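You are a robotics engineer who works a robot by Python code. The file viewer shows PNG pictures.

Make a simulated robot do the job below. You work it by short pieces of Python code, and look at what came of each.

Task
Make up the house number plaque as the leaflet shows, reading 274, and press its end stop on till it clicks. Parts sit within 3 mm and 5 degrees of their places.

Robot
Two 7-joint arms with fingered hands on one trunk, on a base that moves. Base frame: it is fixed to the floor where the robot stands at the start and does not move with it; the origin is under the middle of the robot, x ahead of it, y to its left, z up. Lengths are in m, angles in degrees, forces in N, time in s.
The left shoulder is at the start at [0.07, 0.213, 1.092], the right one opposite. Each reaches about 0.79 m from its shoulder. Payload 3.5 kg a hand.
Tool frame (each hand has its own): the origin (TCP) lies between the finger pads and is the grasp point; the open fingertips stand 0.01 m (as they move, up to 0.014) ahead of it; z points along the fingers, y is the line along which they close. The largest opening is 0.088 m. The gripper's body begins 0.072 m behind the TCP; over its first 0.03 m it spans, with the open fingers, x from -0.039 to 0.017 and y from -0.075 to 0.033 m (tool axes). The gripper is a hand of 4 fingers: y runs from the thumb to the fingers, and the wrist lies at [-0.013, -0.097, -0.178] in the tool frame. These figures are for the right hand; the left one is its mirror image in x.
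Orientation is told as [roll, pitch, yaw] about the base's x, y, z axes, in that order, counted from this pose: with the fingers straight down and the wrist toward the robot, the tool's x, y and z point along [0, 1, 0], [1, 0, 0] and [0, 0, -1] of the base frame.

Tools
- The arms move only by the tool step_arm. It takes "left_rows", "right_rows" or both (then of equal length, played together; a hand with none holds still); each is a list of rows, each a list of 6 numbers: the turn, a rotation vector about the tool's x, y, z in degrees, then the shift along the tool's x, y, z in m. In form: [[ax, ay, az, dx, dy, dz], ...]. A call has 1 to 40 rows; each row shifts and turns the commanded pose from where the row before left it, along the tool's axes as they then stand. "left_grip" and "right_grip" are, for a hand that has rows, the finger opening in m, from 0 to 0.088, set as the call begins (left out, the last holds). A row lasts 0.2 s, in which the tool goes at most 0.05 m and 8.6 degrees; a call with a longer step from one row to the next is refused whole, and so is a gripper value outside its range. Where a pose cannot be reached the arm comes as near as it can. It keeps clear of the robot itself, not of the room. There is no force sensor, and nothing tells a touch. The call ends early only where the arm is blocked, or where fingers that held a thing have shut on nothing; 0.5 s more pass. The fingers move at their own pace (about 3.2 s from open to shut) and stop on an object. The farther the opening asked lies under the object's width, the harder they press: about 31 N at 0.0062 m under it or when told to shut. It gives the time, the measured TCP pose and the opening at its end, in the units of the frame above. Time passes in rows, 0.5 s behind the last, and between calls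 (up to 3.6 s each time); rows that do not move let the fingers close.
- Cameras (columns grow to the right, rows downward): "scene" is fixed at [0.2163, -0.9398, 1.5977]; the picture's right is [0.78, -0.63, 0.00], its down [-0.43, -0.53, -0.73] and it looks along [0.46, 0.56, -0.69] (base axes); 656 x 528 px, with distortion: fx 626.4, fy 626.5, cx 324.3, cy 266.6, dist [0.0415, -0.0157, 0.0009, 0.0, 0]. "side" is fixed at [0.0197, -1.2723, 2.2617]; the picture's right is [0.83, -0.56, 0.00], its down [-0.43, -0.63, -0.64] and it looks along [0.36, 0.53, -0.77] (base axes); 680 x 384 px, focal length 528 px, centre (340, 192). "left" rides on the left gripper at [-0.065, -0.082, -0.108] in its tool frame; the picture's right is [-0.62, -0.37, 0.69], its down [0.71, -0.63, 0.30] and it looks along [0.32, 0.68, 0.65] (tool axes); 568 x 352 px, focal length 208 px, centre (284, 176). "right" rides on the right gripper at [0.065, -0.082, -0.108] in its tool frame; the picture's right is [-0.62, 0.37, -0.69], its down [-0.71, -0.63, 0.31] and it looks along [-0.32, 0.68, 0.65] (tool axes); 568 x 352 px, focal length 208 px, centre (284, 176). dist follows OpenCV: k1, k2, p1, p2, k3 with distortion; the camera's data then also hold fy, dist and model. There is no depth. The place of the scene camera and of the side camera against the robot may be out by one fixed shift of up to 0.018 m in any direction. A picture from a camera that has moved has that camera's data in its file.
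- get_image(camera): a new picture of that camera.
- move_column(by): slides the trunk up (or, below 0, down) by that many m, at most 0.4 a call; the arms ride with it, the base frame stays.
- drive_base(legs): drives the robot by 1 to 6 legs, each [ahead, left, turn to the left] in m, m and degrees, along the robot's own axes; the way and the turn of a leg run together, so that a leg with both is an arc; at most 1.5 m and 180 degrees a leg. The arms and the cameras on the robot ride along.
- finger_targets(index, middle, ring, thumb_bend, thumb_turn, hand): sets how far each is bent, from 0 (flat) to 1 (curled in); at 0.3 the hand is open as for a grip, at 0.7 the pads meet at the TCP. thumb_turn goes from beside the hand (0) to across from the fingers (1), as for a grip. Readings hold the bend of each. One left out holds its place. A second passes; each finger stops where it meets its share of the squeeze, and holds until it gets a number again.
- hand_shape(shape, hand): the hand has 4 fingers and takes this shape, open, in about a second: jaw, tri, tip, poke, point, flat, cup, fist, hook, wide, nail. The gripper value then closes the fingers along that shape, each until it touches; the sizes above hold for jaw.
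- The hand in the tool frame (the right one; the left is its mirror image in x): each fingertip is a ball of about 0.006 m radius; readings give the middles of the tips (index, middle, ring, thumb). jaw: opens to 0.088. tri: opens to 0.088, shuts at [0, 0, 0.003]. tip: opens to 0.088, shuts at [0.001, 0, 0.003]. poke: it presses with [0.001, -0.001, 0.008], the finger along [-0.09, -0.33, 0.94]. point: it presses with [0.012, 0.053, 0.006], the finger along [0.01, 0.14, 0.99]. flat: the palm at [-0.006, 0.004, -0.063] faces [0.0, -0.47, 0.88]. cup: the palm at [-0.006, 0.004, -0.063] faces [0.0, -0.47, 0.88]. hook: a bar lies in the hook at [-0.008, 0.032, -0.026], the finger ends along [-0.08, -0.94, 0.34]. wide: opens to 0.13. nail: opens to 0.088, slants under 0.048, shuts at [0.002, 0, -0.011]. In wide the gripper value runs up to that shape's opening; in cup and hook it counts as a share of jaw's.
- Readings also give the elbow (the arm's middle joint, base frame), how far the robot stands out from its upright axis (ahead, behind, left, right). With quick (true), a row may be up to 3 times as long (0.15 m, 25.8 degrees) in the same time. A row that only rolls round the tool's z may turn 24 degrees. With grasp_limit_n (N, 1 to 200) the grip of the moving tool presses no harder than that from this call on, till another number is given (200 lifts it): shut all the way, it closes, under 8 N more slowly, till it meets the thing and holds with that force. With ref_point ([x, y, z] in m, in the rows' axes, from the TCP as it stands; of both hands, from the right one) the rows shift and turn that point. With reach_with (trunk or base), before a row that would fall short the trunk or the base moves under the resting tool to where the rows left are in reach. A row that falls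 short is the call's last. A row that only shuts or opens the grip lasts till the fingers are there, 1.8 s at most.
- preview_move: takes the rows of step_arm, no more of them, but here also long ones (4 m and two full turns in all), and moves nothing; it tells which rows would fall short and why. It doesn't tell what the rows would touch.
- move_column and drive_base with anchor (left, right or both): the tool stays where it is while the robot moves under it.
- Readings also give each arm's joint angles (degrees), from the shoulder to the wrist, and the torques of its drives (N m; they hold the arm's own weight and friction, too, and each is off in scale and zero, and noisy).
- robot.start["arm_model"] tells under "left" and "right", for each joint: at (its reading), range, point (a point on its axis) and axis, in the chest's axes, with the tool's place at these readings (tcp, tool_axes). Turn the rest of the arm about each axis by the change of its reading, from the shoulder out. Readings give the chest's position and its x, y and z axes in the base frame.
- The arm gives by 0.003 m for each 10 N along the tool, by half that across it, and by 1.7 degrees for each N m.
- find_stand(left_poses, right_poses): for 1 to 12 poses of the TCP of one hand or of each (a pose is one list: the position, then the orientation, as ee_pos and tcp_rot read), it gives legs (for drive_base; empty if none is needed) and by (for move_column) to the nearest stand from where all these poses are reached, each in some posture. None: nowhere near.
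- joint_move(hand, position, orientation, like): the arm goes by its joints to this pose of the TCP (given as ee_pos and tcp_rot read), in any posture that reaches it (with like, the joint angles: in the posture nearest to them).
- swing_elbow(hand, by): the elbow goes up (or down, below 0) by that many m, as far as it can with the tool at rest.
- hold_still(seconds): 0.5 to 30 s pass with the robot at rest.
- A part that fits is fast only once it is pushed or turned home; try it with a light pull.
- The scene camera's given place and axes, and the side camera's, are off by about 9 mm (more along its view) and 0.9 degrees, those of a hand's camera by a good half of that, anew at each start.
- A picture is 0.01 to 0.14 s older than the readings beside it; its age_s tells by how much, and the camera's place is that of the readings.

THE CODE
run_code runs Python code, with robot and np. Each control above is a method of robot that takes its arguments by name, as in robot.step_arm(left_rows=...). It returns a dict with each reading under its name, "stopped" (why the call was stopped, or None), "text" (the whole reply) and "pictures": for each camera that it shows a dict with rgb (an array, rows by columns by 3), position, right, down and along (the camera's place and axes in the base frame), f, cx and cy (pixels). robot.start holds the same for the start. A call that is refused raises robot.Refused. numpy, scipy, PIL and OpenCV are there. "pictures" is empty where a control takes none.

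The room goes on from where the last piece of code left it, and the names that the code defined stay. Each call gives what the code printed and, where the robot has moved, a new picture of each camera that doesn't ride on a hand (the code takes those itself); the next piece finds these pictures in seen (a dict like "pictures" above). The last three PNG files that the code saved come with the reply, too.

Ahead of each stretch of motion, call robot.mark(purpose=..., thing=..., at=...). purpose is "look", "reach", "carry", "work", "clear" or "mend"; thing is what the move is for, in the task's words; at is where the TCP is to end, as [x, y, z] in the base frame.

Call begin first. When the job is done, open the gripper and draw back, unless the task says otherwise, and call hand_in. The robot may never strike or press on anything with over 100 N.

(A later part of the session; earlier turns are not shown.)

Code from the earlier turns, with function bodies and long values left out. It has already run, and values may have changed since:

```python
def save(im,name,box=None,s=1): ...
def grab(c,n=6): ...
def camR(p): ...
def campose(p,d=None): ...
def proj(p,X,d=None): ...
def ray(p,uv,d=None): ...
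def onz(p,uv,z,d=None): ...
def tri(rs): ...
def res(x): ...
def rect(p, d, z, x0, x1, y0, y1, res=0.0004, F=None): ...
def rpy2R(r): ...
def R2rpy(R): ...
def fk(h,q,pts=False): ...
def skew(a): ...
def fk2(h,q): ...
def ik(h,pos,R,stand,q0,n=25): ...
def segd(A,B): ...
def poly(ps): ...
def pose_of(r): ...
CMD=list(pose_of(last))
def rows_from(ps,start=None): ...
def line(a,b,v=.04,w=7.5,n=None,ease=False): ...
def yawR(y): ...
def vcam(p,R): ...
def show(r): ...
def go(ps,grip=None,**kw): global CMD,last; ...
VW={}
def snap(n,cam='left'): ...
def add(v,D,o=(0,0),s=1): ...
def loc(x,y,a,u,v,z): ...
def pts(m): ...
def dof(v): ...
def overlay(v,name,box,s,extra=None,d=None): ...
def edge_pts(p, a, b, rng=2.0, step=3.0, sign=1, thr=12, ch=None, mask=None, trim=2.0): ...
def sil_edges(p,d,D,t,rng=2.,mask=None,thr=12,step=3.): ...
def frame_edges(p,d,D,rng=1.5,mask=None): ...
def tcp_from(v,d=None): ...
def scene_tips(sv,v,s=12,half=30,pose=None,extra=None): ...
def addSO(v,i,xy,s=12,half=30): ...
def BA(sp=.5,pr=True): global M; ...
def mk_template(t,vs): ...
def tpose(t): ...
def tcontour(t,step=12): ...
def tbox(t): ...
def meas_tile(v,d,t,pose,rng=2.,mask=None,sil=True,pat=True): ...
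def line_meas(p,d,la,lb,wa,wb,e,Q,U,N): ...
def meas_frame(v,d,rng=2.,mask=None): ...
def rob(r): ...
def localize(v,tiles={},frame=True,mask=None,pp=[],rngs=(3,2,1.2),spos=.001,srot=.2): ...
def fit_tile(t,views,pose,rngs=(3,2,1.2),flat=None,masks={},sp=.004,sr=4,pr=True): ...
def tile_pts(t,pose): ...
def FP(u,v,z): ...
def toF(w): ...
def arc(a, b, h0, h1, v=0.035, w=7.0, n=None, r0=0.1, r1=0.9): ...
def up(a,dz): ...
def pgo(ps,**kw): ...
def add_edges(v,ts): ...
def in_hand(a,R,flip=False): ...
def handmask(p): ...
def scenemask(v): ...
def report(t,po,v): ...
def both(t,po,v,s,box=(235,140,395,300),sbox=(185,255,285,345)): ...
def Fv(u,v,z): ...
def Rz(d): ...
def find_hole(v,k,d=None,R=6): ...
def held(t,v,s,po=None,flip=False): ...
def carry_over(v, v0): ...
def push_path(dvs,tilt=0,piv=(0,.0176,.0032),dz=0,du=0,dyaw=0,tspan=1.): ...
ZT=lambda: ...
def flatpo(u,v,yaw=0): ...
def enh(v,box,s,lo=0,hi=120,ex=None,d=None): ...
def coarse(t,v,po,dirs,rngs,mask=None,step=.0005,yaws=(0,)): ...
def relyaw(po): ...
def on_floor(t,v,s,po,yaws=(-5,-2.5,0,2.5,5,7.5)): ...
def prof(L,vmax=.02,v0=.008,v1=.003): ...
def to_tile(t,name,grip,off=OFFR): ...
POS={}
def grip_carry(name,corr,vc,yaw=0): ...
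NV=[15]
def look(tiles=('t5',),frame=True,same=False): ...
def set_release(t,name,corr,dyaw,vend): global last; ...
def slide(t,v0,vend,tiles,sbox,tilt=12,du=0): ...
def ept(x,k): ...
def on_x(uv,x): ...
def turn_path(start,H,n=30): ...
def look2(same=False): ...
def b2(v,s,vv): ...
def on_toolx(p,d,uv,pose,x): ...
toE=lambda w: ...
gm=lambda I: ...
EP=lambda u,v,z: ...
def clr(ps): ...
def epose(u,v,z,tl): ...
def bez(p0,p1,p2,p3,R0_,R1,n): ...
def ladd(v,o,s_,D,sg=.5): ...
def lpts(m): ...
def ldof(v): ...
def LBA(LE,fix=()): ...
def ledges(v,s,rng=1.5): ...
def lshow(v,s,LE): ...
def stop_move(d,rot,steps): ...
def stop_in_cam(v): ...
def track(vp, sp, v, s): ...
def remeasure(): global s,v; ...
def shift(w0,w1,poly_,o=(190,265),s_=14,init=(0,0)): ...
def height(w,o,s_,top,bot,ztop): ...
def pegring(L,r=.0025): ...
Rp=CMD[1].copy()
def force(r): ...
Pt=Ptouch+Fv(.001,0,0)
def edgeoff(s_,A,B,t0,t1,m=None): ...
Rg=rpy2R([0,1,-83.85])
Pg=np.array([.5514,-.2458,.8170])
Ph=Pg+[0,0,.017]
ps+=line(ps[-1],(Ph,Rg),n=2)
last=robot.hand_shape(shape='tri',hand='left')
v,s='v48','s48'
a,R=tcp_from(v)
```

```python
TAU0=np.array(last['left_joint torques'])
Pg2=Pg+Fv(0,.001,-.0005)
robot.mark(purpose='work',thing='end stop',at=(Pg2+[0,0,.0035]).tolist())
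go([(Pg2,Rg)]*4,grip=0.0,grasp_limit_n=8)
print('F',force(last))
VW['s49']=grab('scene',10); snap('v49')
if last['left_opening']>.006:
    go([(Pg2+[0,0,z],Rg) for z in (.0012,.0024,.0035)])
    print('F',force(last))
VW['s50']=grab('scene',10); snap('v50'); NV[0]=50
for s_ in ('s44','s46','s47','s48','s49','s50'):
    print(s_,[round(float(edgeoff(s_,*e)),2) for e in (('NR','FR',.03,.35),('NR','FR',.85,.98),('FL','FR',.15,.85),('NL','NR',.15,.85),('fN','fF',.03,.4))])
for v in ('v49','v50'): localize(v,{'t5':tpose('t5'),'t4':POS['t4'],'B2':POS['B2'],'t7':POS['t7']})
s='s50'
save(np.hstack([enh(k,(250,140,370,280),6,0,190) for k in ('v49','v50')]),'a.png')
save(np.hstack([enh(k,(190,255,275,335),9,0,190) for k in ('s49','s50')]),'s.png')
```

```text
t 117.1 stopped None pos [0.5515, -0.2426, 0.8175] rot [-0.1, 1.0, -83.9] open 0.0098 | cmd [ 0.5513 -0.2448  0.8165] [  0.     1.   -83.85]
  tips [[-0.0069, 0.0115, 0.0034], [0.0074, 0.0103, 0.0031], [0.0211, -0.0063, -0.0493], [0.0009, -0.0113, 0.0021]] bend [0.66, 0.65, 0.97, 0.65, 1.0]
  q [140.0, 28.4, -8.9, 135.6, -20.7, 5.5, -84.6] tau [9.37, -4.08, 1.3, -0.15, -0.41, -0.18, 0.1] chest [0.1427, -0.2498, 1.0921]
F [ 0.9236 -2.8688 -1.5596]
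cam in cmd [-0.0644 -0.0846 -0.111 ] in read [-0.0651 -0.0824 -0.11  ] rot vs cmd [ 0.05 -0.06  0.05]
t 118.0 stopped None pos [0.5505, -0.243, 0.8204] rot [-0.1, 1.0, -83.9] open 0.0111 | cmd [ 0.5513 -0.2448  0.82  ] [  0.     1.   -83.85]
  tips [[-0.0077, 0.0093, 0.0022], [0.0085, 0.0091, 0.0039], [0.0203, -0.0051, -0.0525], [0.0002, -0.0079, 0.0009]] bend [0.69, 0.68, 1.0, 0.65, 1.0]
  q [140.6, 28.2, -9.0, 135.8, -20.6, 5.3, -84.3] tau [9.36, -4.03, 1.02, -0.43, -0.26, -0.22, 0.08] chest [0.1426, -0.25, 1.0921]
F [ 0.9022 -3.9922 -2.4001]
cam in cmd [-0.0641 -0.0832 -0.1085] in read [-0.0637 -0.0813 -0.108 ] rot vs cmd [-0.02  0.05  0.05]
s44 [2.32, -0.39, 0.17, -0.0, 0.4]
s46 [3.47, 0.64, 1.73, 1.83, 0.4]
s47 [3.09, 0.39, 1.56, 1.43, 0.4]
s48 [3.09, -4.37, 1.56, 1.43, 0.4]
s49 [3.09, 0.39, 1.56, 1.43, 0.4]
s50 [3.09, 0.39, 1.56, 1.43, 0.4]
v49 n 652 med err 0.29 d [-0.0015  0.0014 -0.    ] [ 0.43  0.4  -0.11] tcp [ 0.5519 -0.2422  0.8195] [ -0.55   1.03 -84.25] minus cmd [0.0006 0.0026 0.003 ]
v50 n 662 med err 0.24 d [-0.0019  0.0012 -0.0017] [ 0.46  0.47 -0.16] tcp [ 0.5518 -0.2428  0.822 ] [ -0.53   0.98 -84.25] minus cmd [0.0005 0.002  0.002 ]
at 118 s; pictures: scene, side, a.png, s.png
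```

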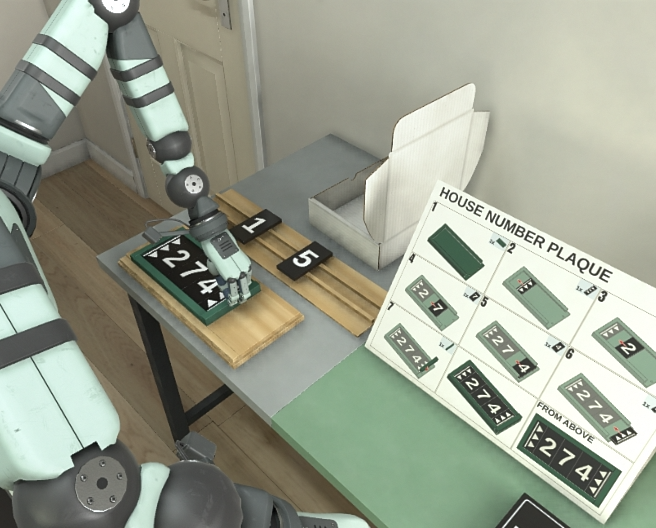

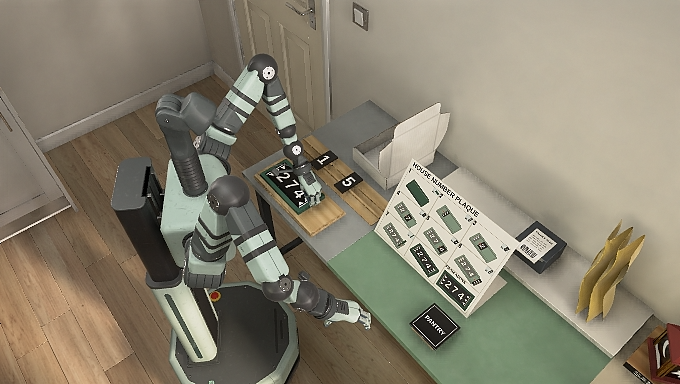

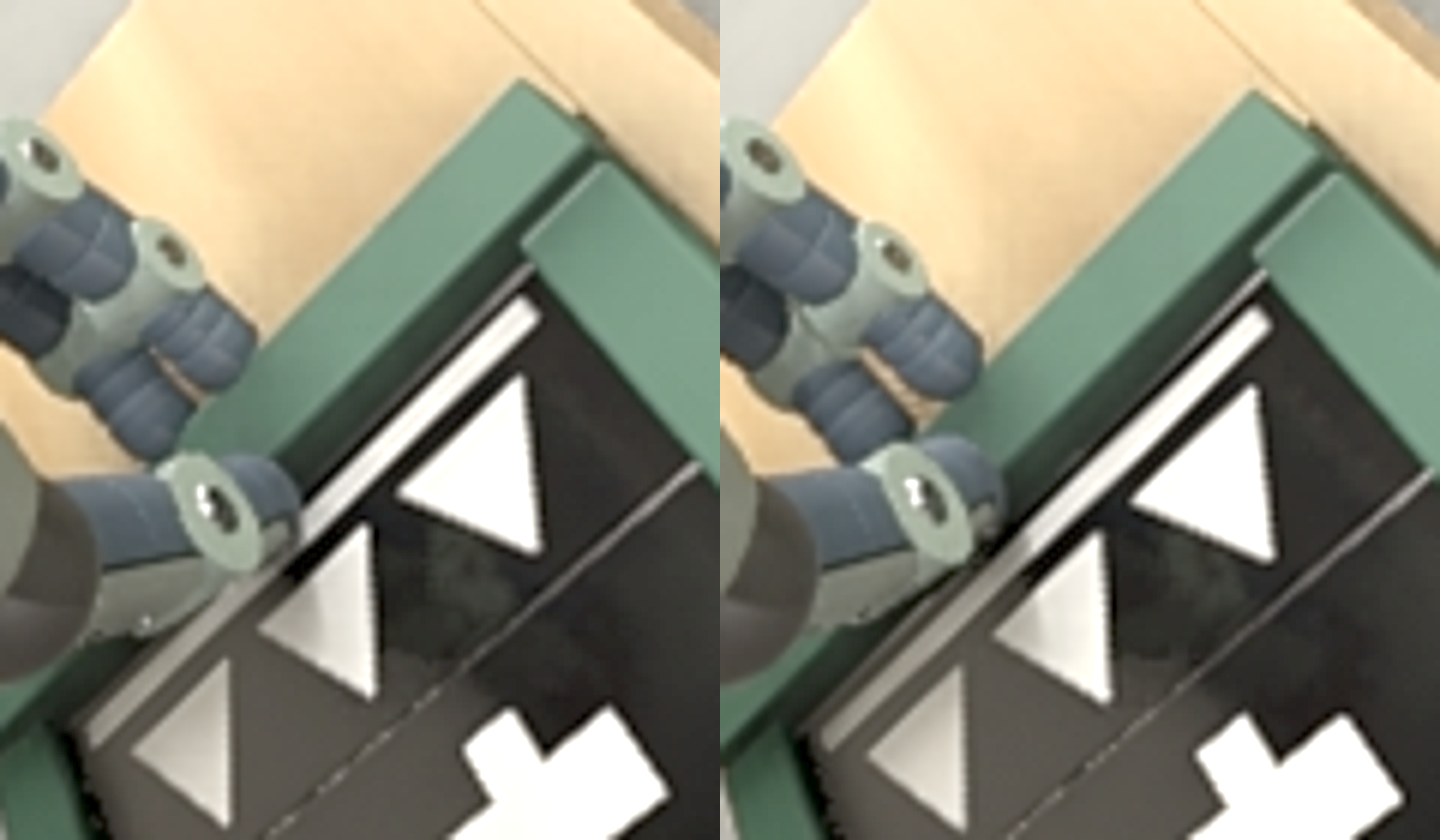

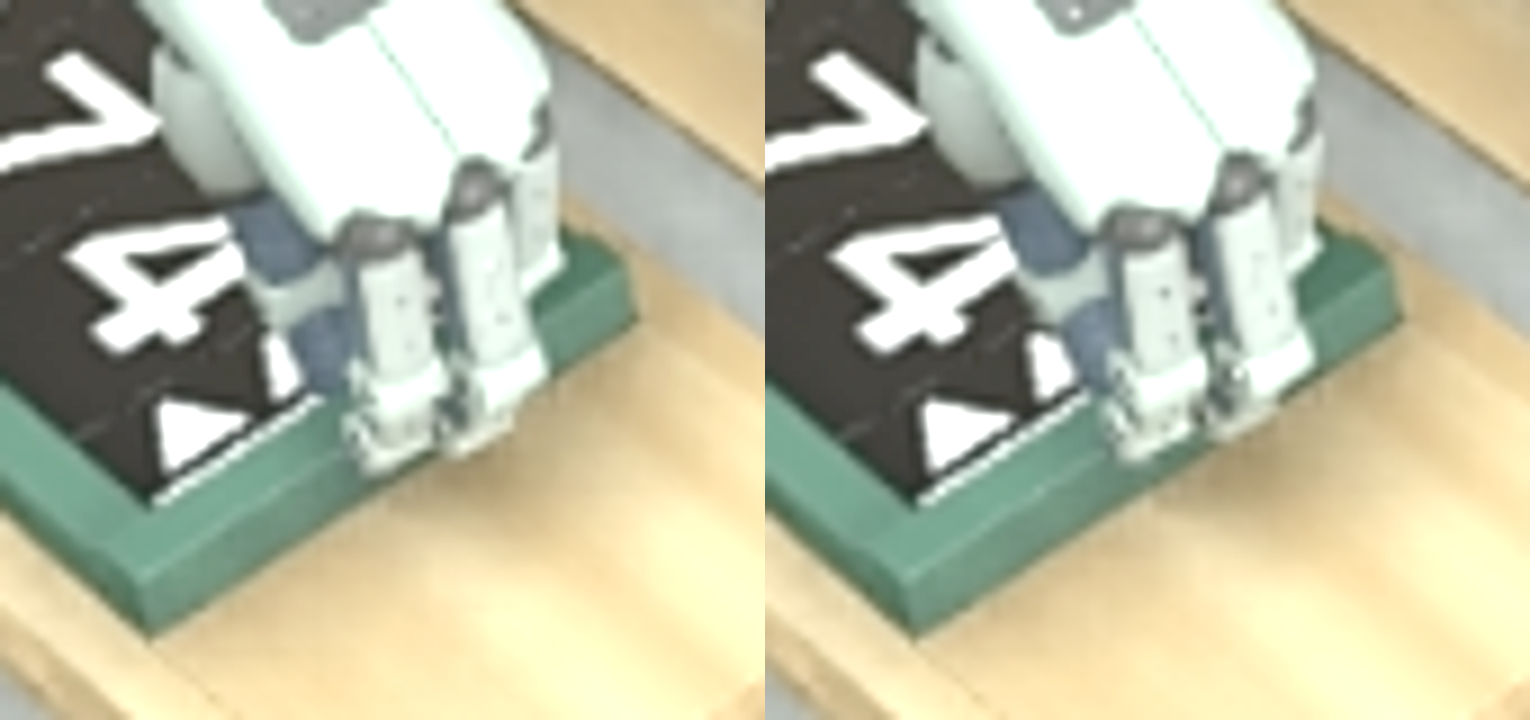

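```python
p0=CMD[0].copy(); Pe=p0+[0,0,.14]
ps=[(p0+[0,0,.001],Rg),(p0+[0,0,.006],Rg)]; ps+=line(ps[-1],(Pe,Rg),n=7,ease=True)
pv=robot.preview_move(left_rows=rows_from(ps))['text']; print(pv[:500])
if pv.startswith('every row'):
    robot.mark(purpose='clear',thing='end stop',at=Pe.tolist())
    go(ps,grip=0.06)
    VW['s51']=grab('scene',10); snap('v51'); NV[0]=51; v,s='v51','s51'
    for s_ in ('s44','s47','s51'):
        print(s_,[round(float(edgeoff(s_,*e)),2) for e in (('NR','FR',.03,.35),('NR','FR',.85,.98),('FL','FR',.15,.85),('NL','NR',.15,.85),('fN','fF',.03,.4))])
    save(VW[s]['rgb'],'s.png',(115,190,345,375),5)
    save(VW[v]['rgb'],'a.png',None,2.5)
    save(VW[s]['rgb'],'b.png',(370,290,640,520),5)
```

```text
every row is in reach
left fingertips at the last pose, as now bent (base frame): [[0.545, -0.252, 0.958], [0.56, -0.251, 0.957], [0.572, -0.236, 1.012], [0.55, -0.235, 0.959]]
t 121.6 stopped None pos [0.5517, -0.2441, 0.961] rot [-0.2, 1.1, -83.9] open 0.0589 | cmd [ 0.5513 -0.2448  0.96  ] [  0.     1.   -83.85]
  tips [[-0.008, 0.0353, 0.004], [0.0071, 0.036, 0.0033], [0.0212, -0.0066, -0.0475], [-0.0002, -0.0363, 0.0014]] bend [0.43, 0.43, 0.95, 0.44, 0.99]
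  q [169.7, 10.8, -19.4, 138.1, -30.3, -17.9, -66.3] tau [6.55, -2.33, 0.56, -3.73, -0.78, 0.14, 0.01] chest [0.1426, -0.2494, 1.0912]
cam in cmd [-0.064  -0.084  -0.1093] in read [-0.0649 -0.0834 -0.1079] rot vs cmd [-0.02 -0.1   0.01]
s44 [2.32, -0.39, 0.17, -0.0, 0.4]
s47 [3.09, 0.39, 1.56, 1.43, 0.4]
s51 [3.09, 2.96, 1.73, 1.43, 0.4]
at 122 s; pictures: scene, side, s.png, a.png, b.png
```

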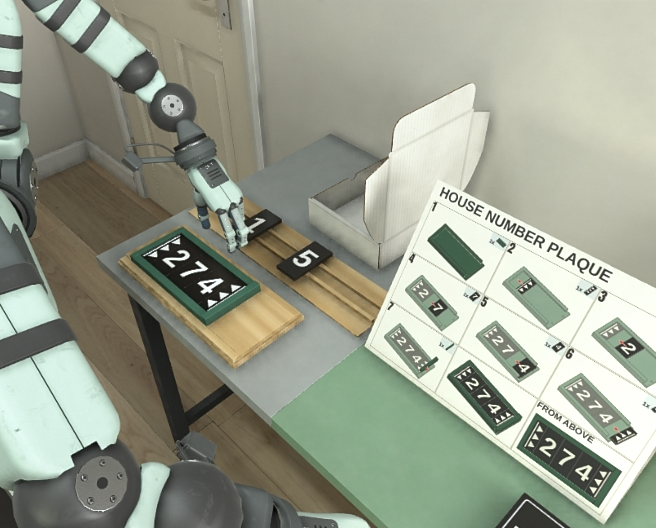

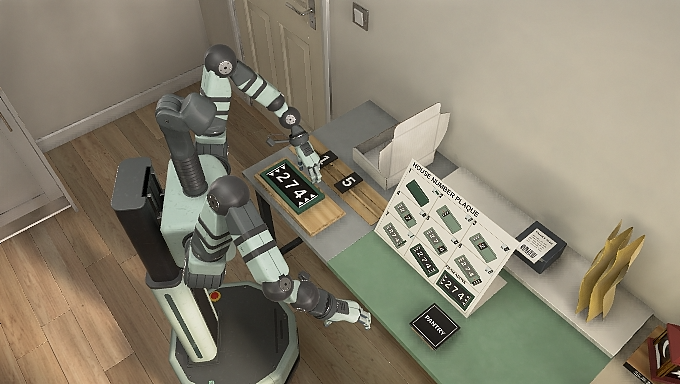

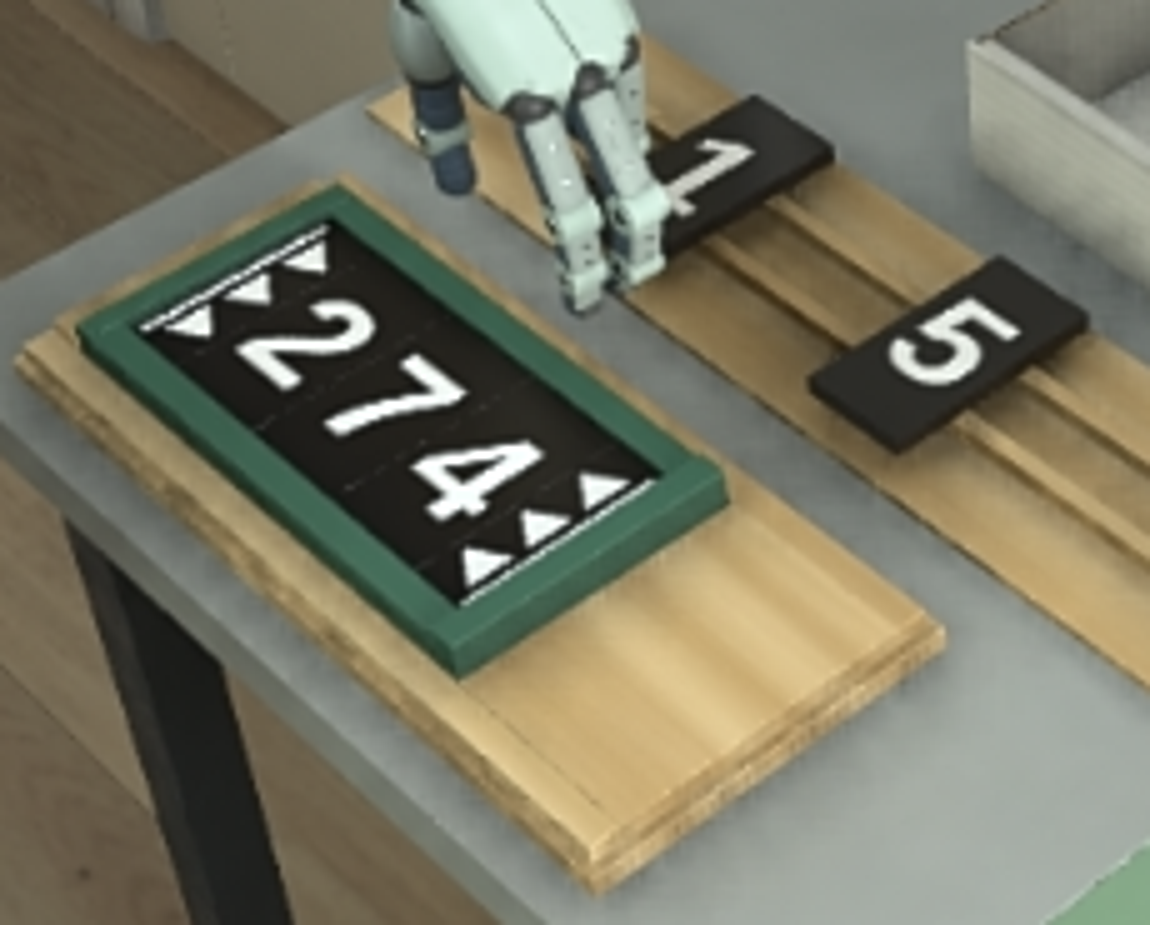

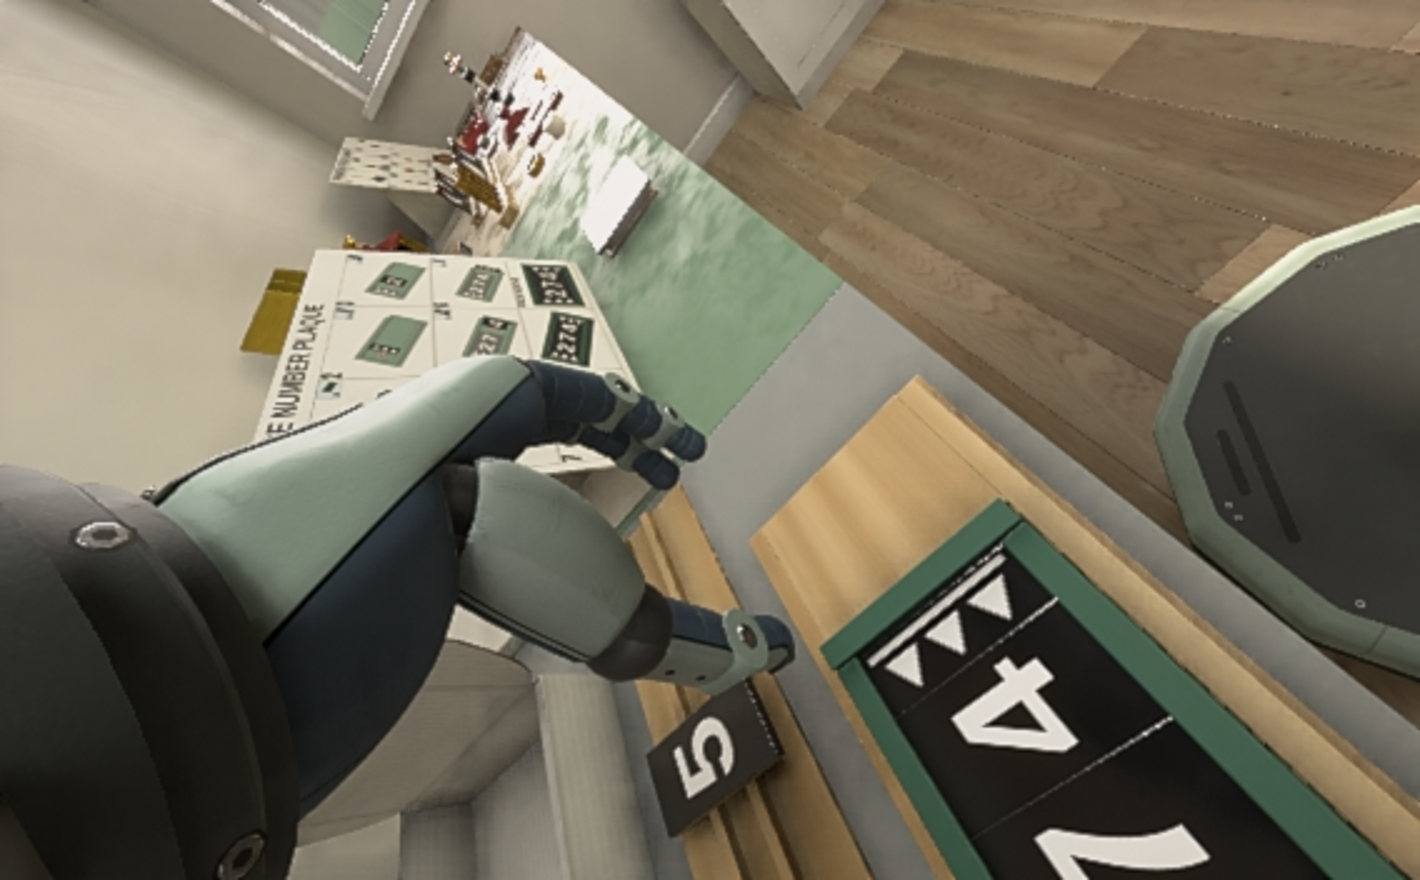

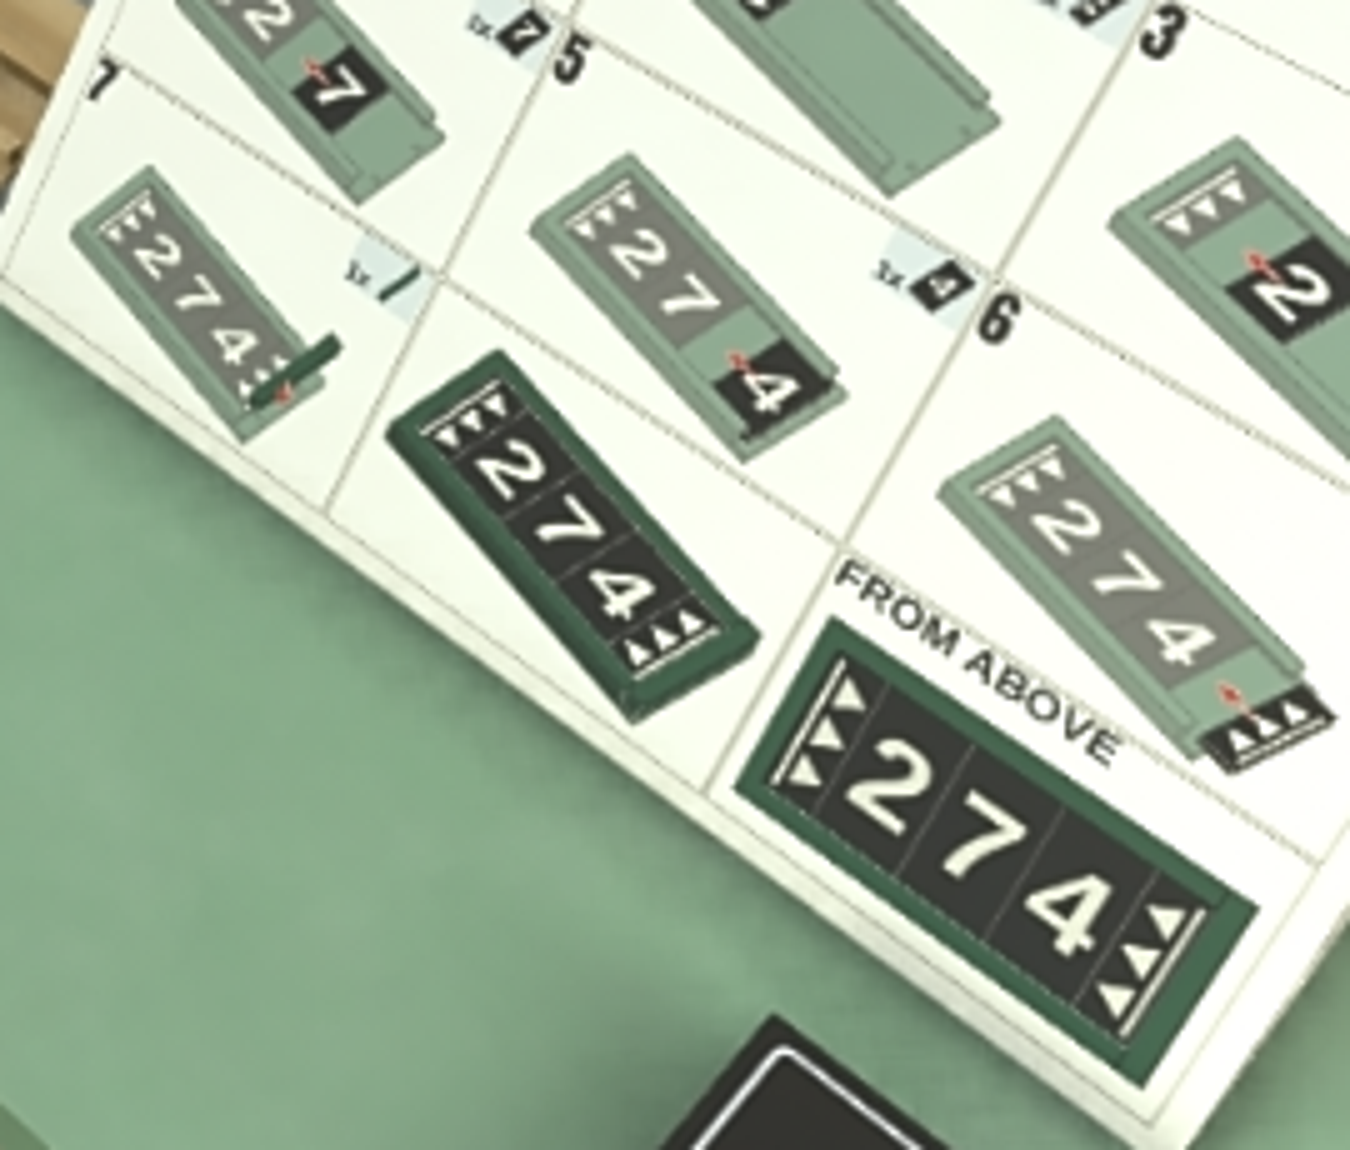

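```python
for t,a_ in (('B1',(0,.2119)),('t2',(0,.1719)),('t7',(0,.1221)),('t4',(0,.0723)),('B2',(0,.0309,180))):
    try: on_floor(t,None,s,flatpo(*a_))
    except Exception as e: print(t,e)
save(np.vstack([np.hstack([enh(k,(192,303,222,330),14,40,170),enh(k,(242,270,272,297),14,40,170)]) for k in ('s44','s47','s51')]),'s.png')
```

```text
coarse 0.95 [0.001  0.0001 0.    ] 0
B1 scene F [0.0009 0.2119 0.008 ] [ 0.   -0.    0.48]
coarse 0.99 [0. 0. 0.] 0
t2 scene F [-0.0002  0.1719  0.008 ] [-0.    0.    1.22]
coarse 0.99 [0. 0. 0.] 0
t7 scene F [-0.0002  0.1221  0.008 ] [-0.    0.    0.11]
coarse 0.98 [0. 0. 0.] 0
t4 scene F [-0.0004  0.0723  0.008 ] [-0.    0.01 -0.67]
coarse 0.94 [0.001  0.0001 0.    ] 0
B2 scene F [0.001  0.0312 0.008 ] [   0.    -0.  -179.6]
at 122 s; pictures: s.png
```

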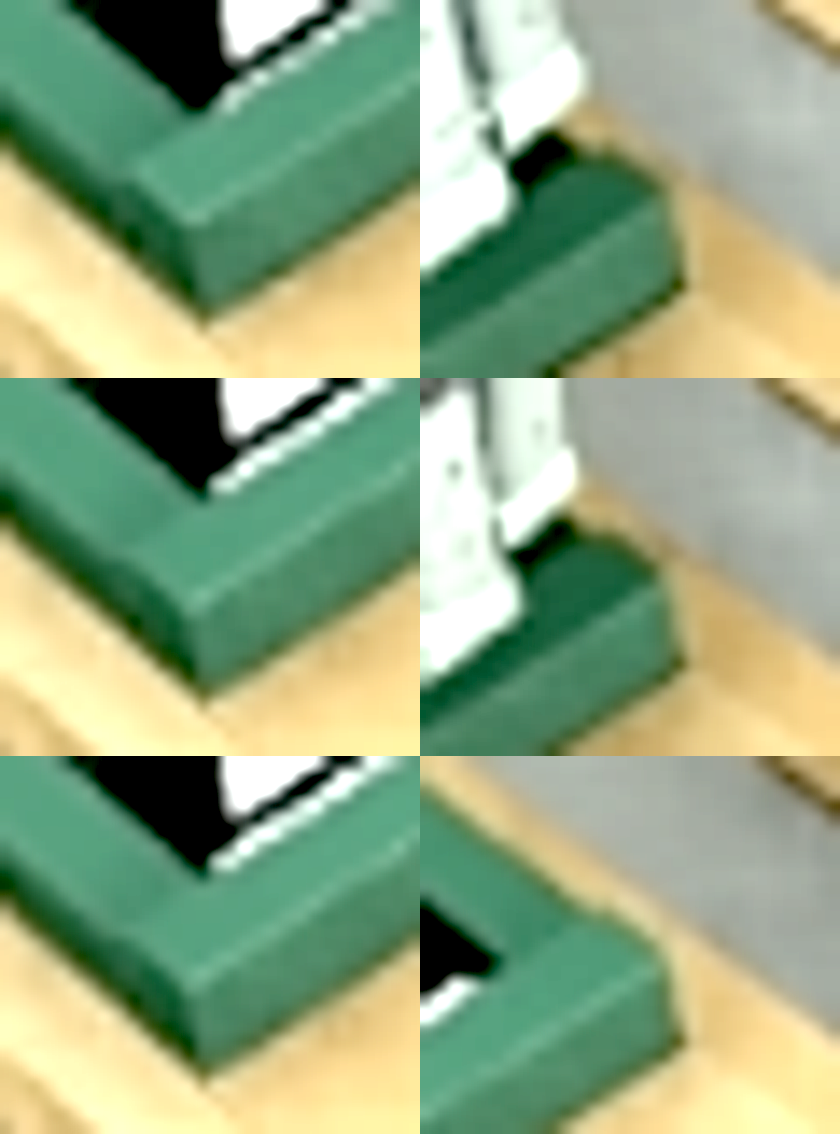

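Request:
hand_in()

```text
Handed in.
```

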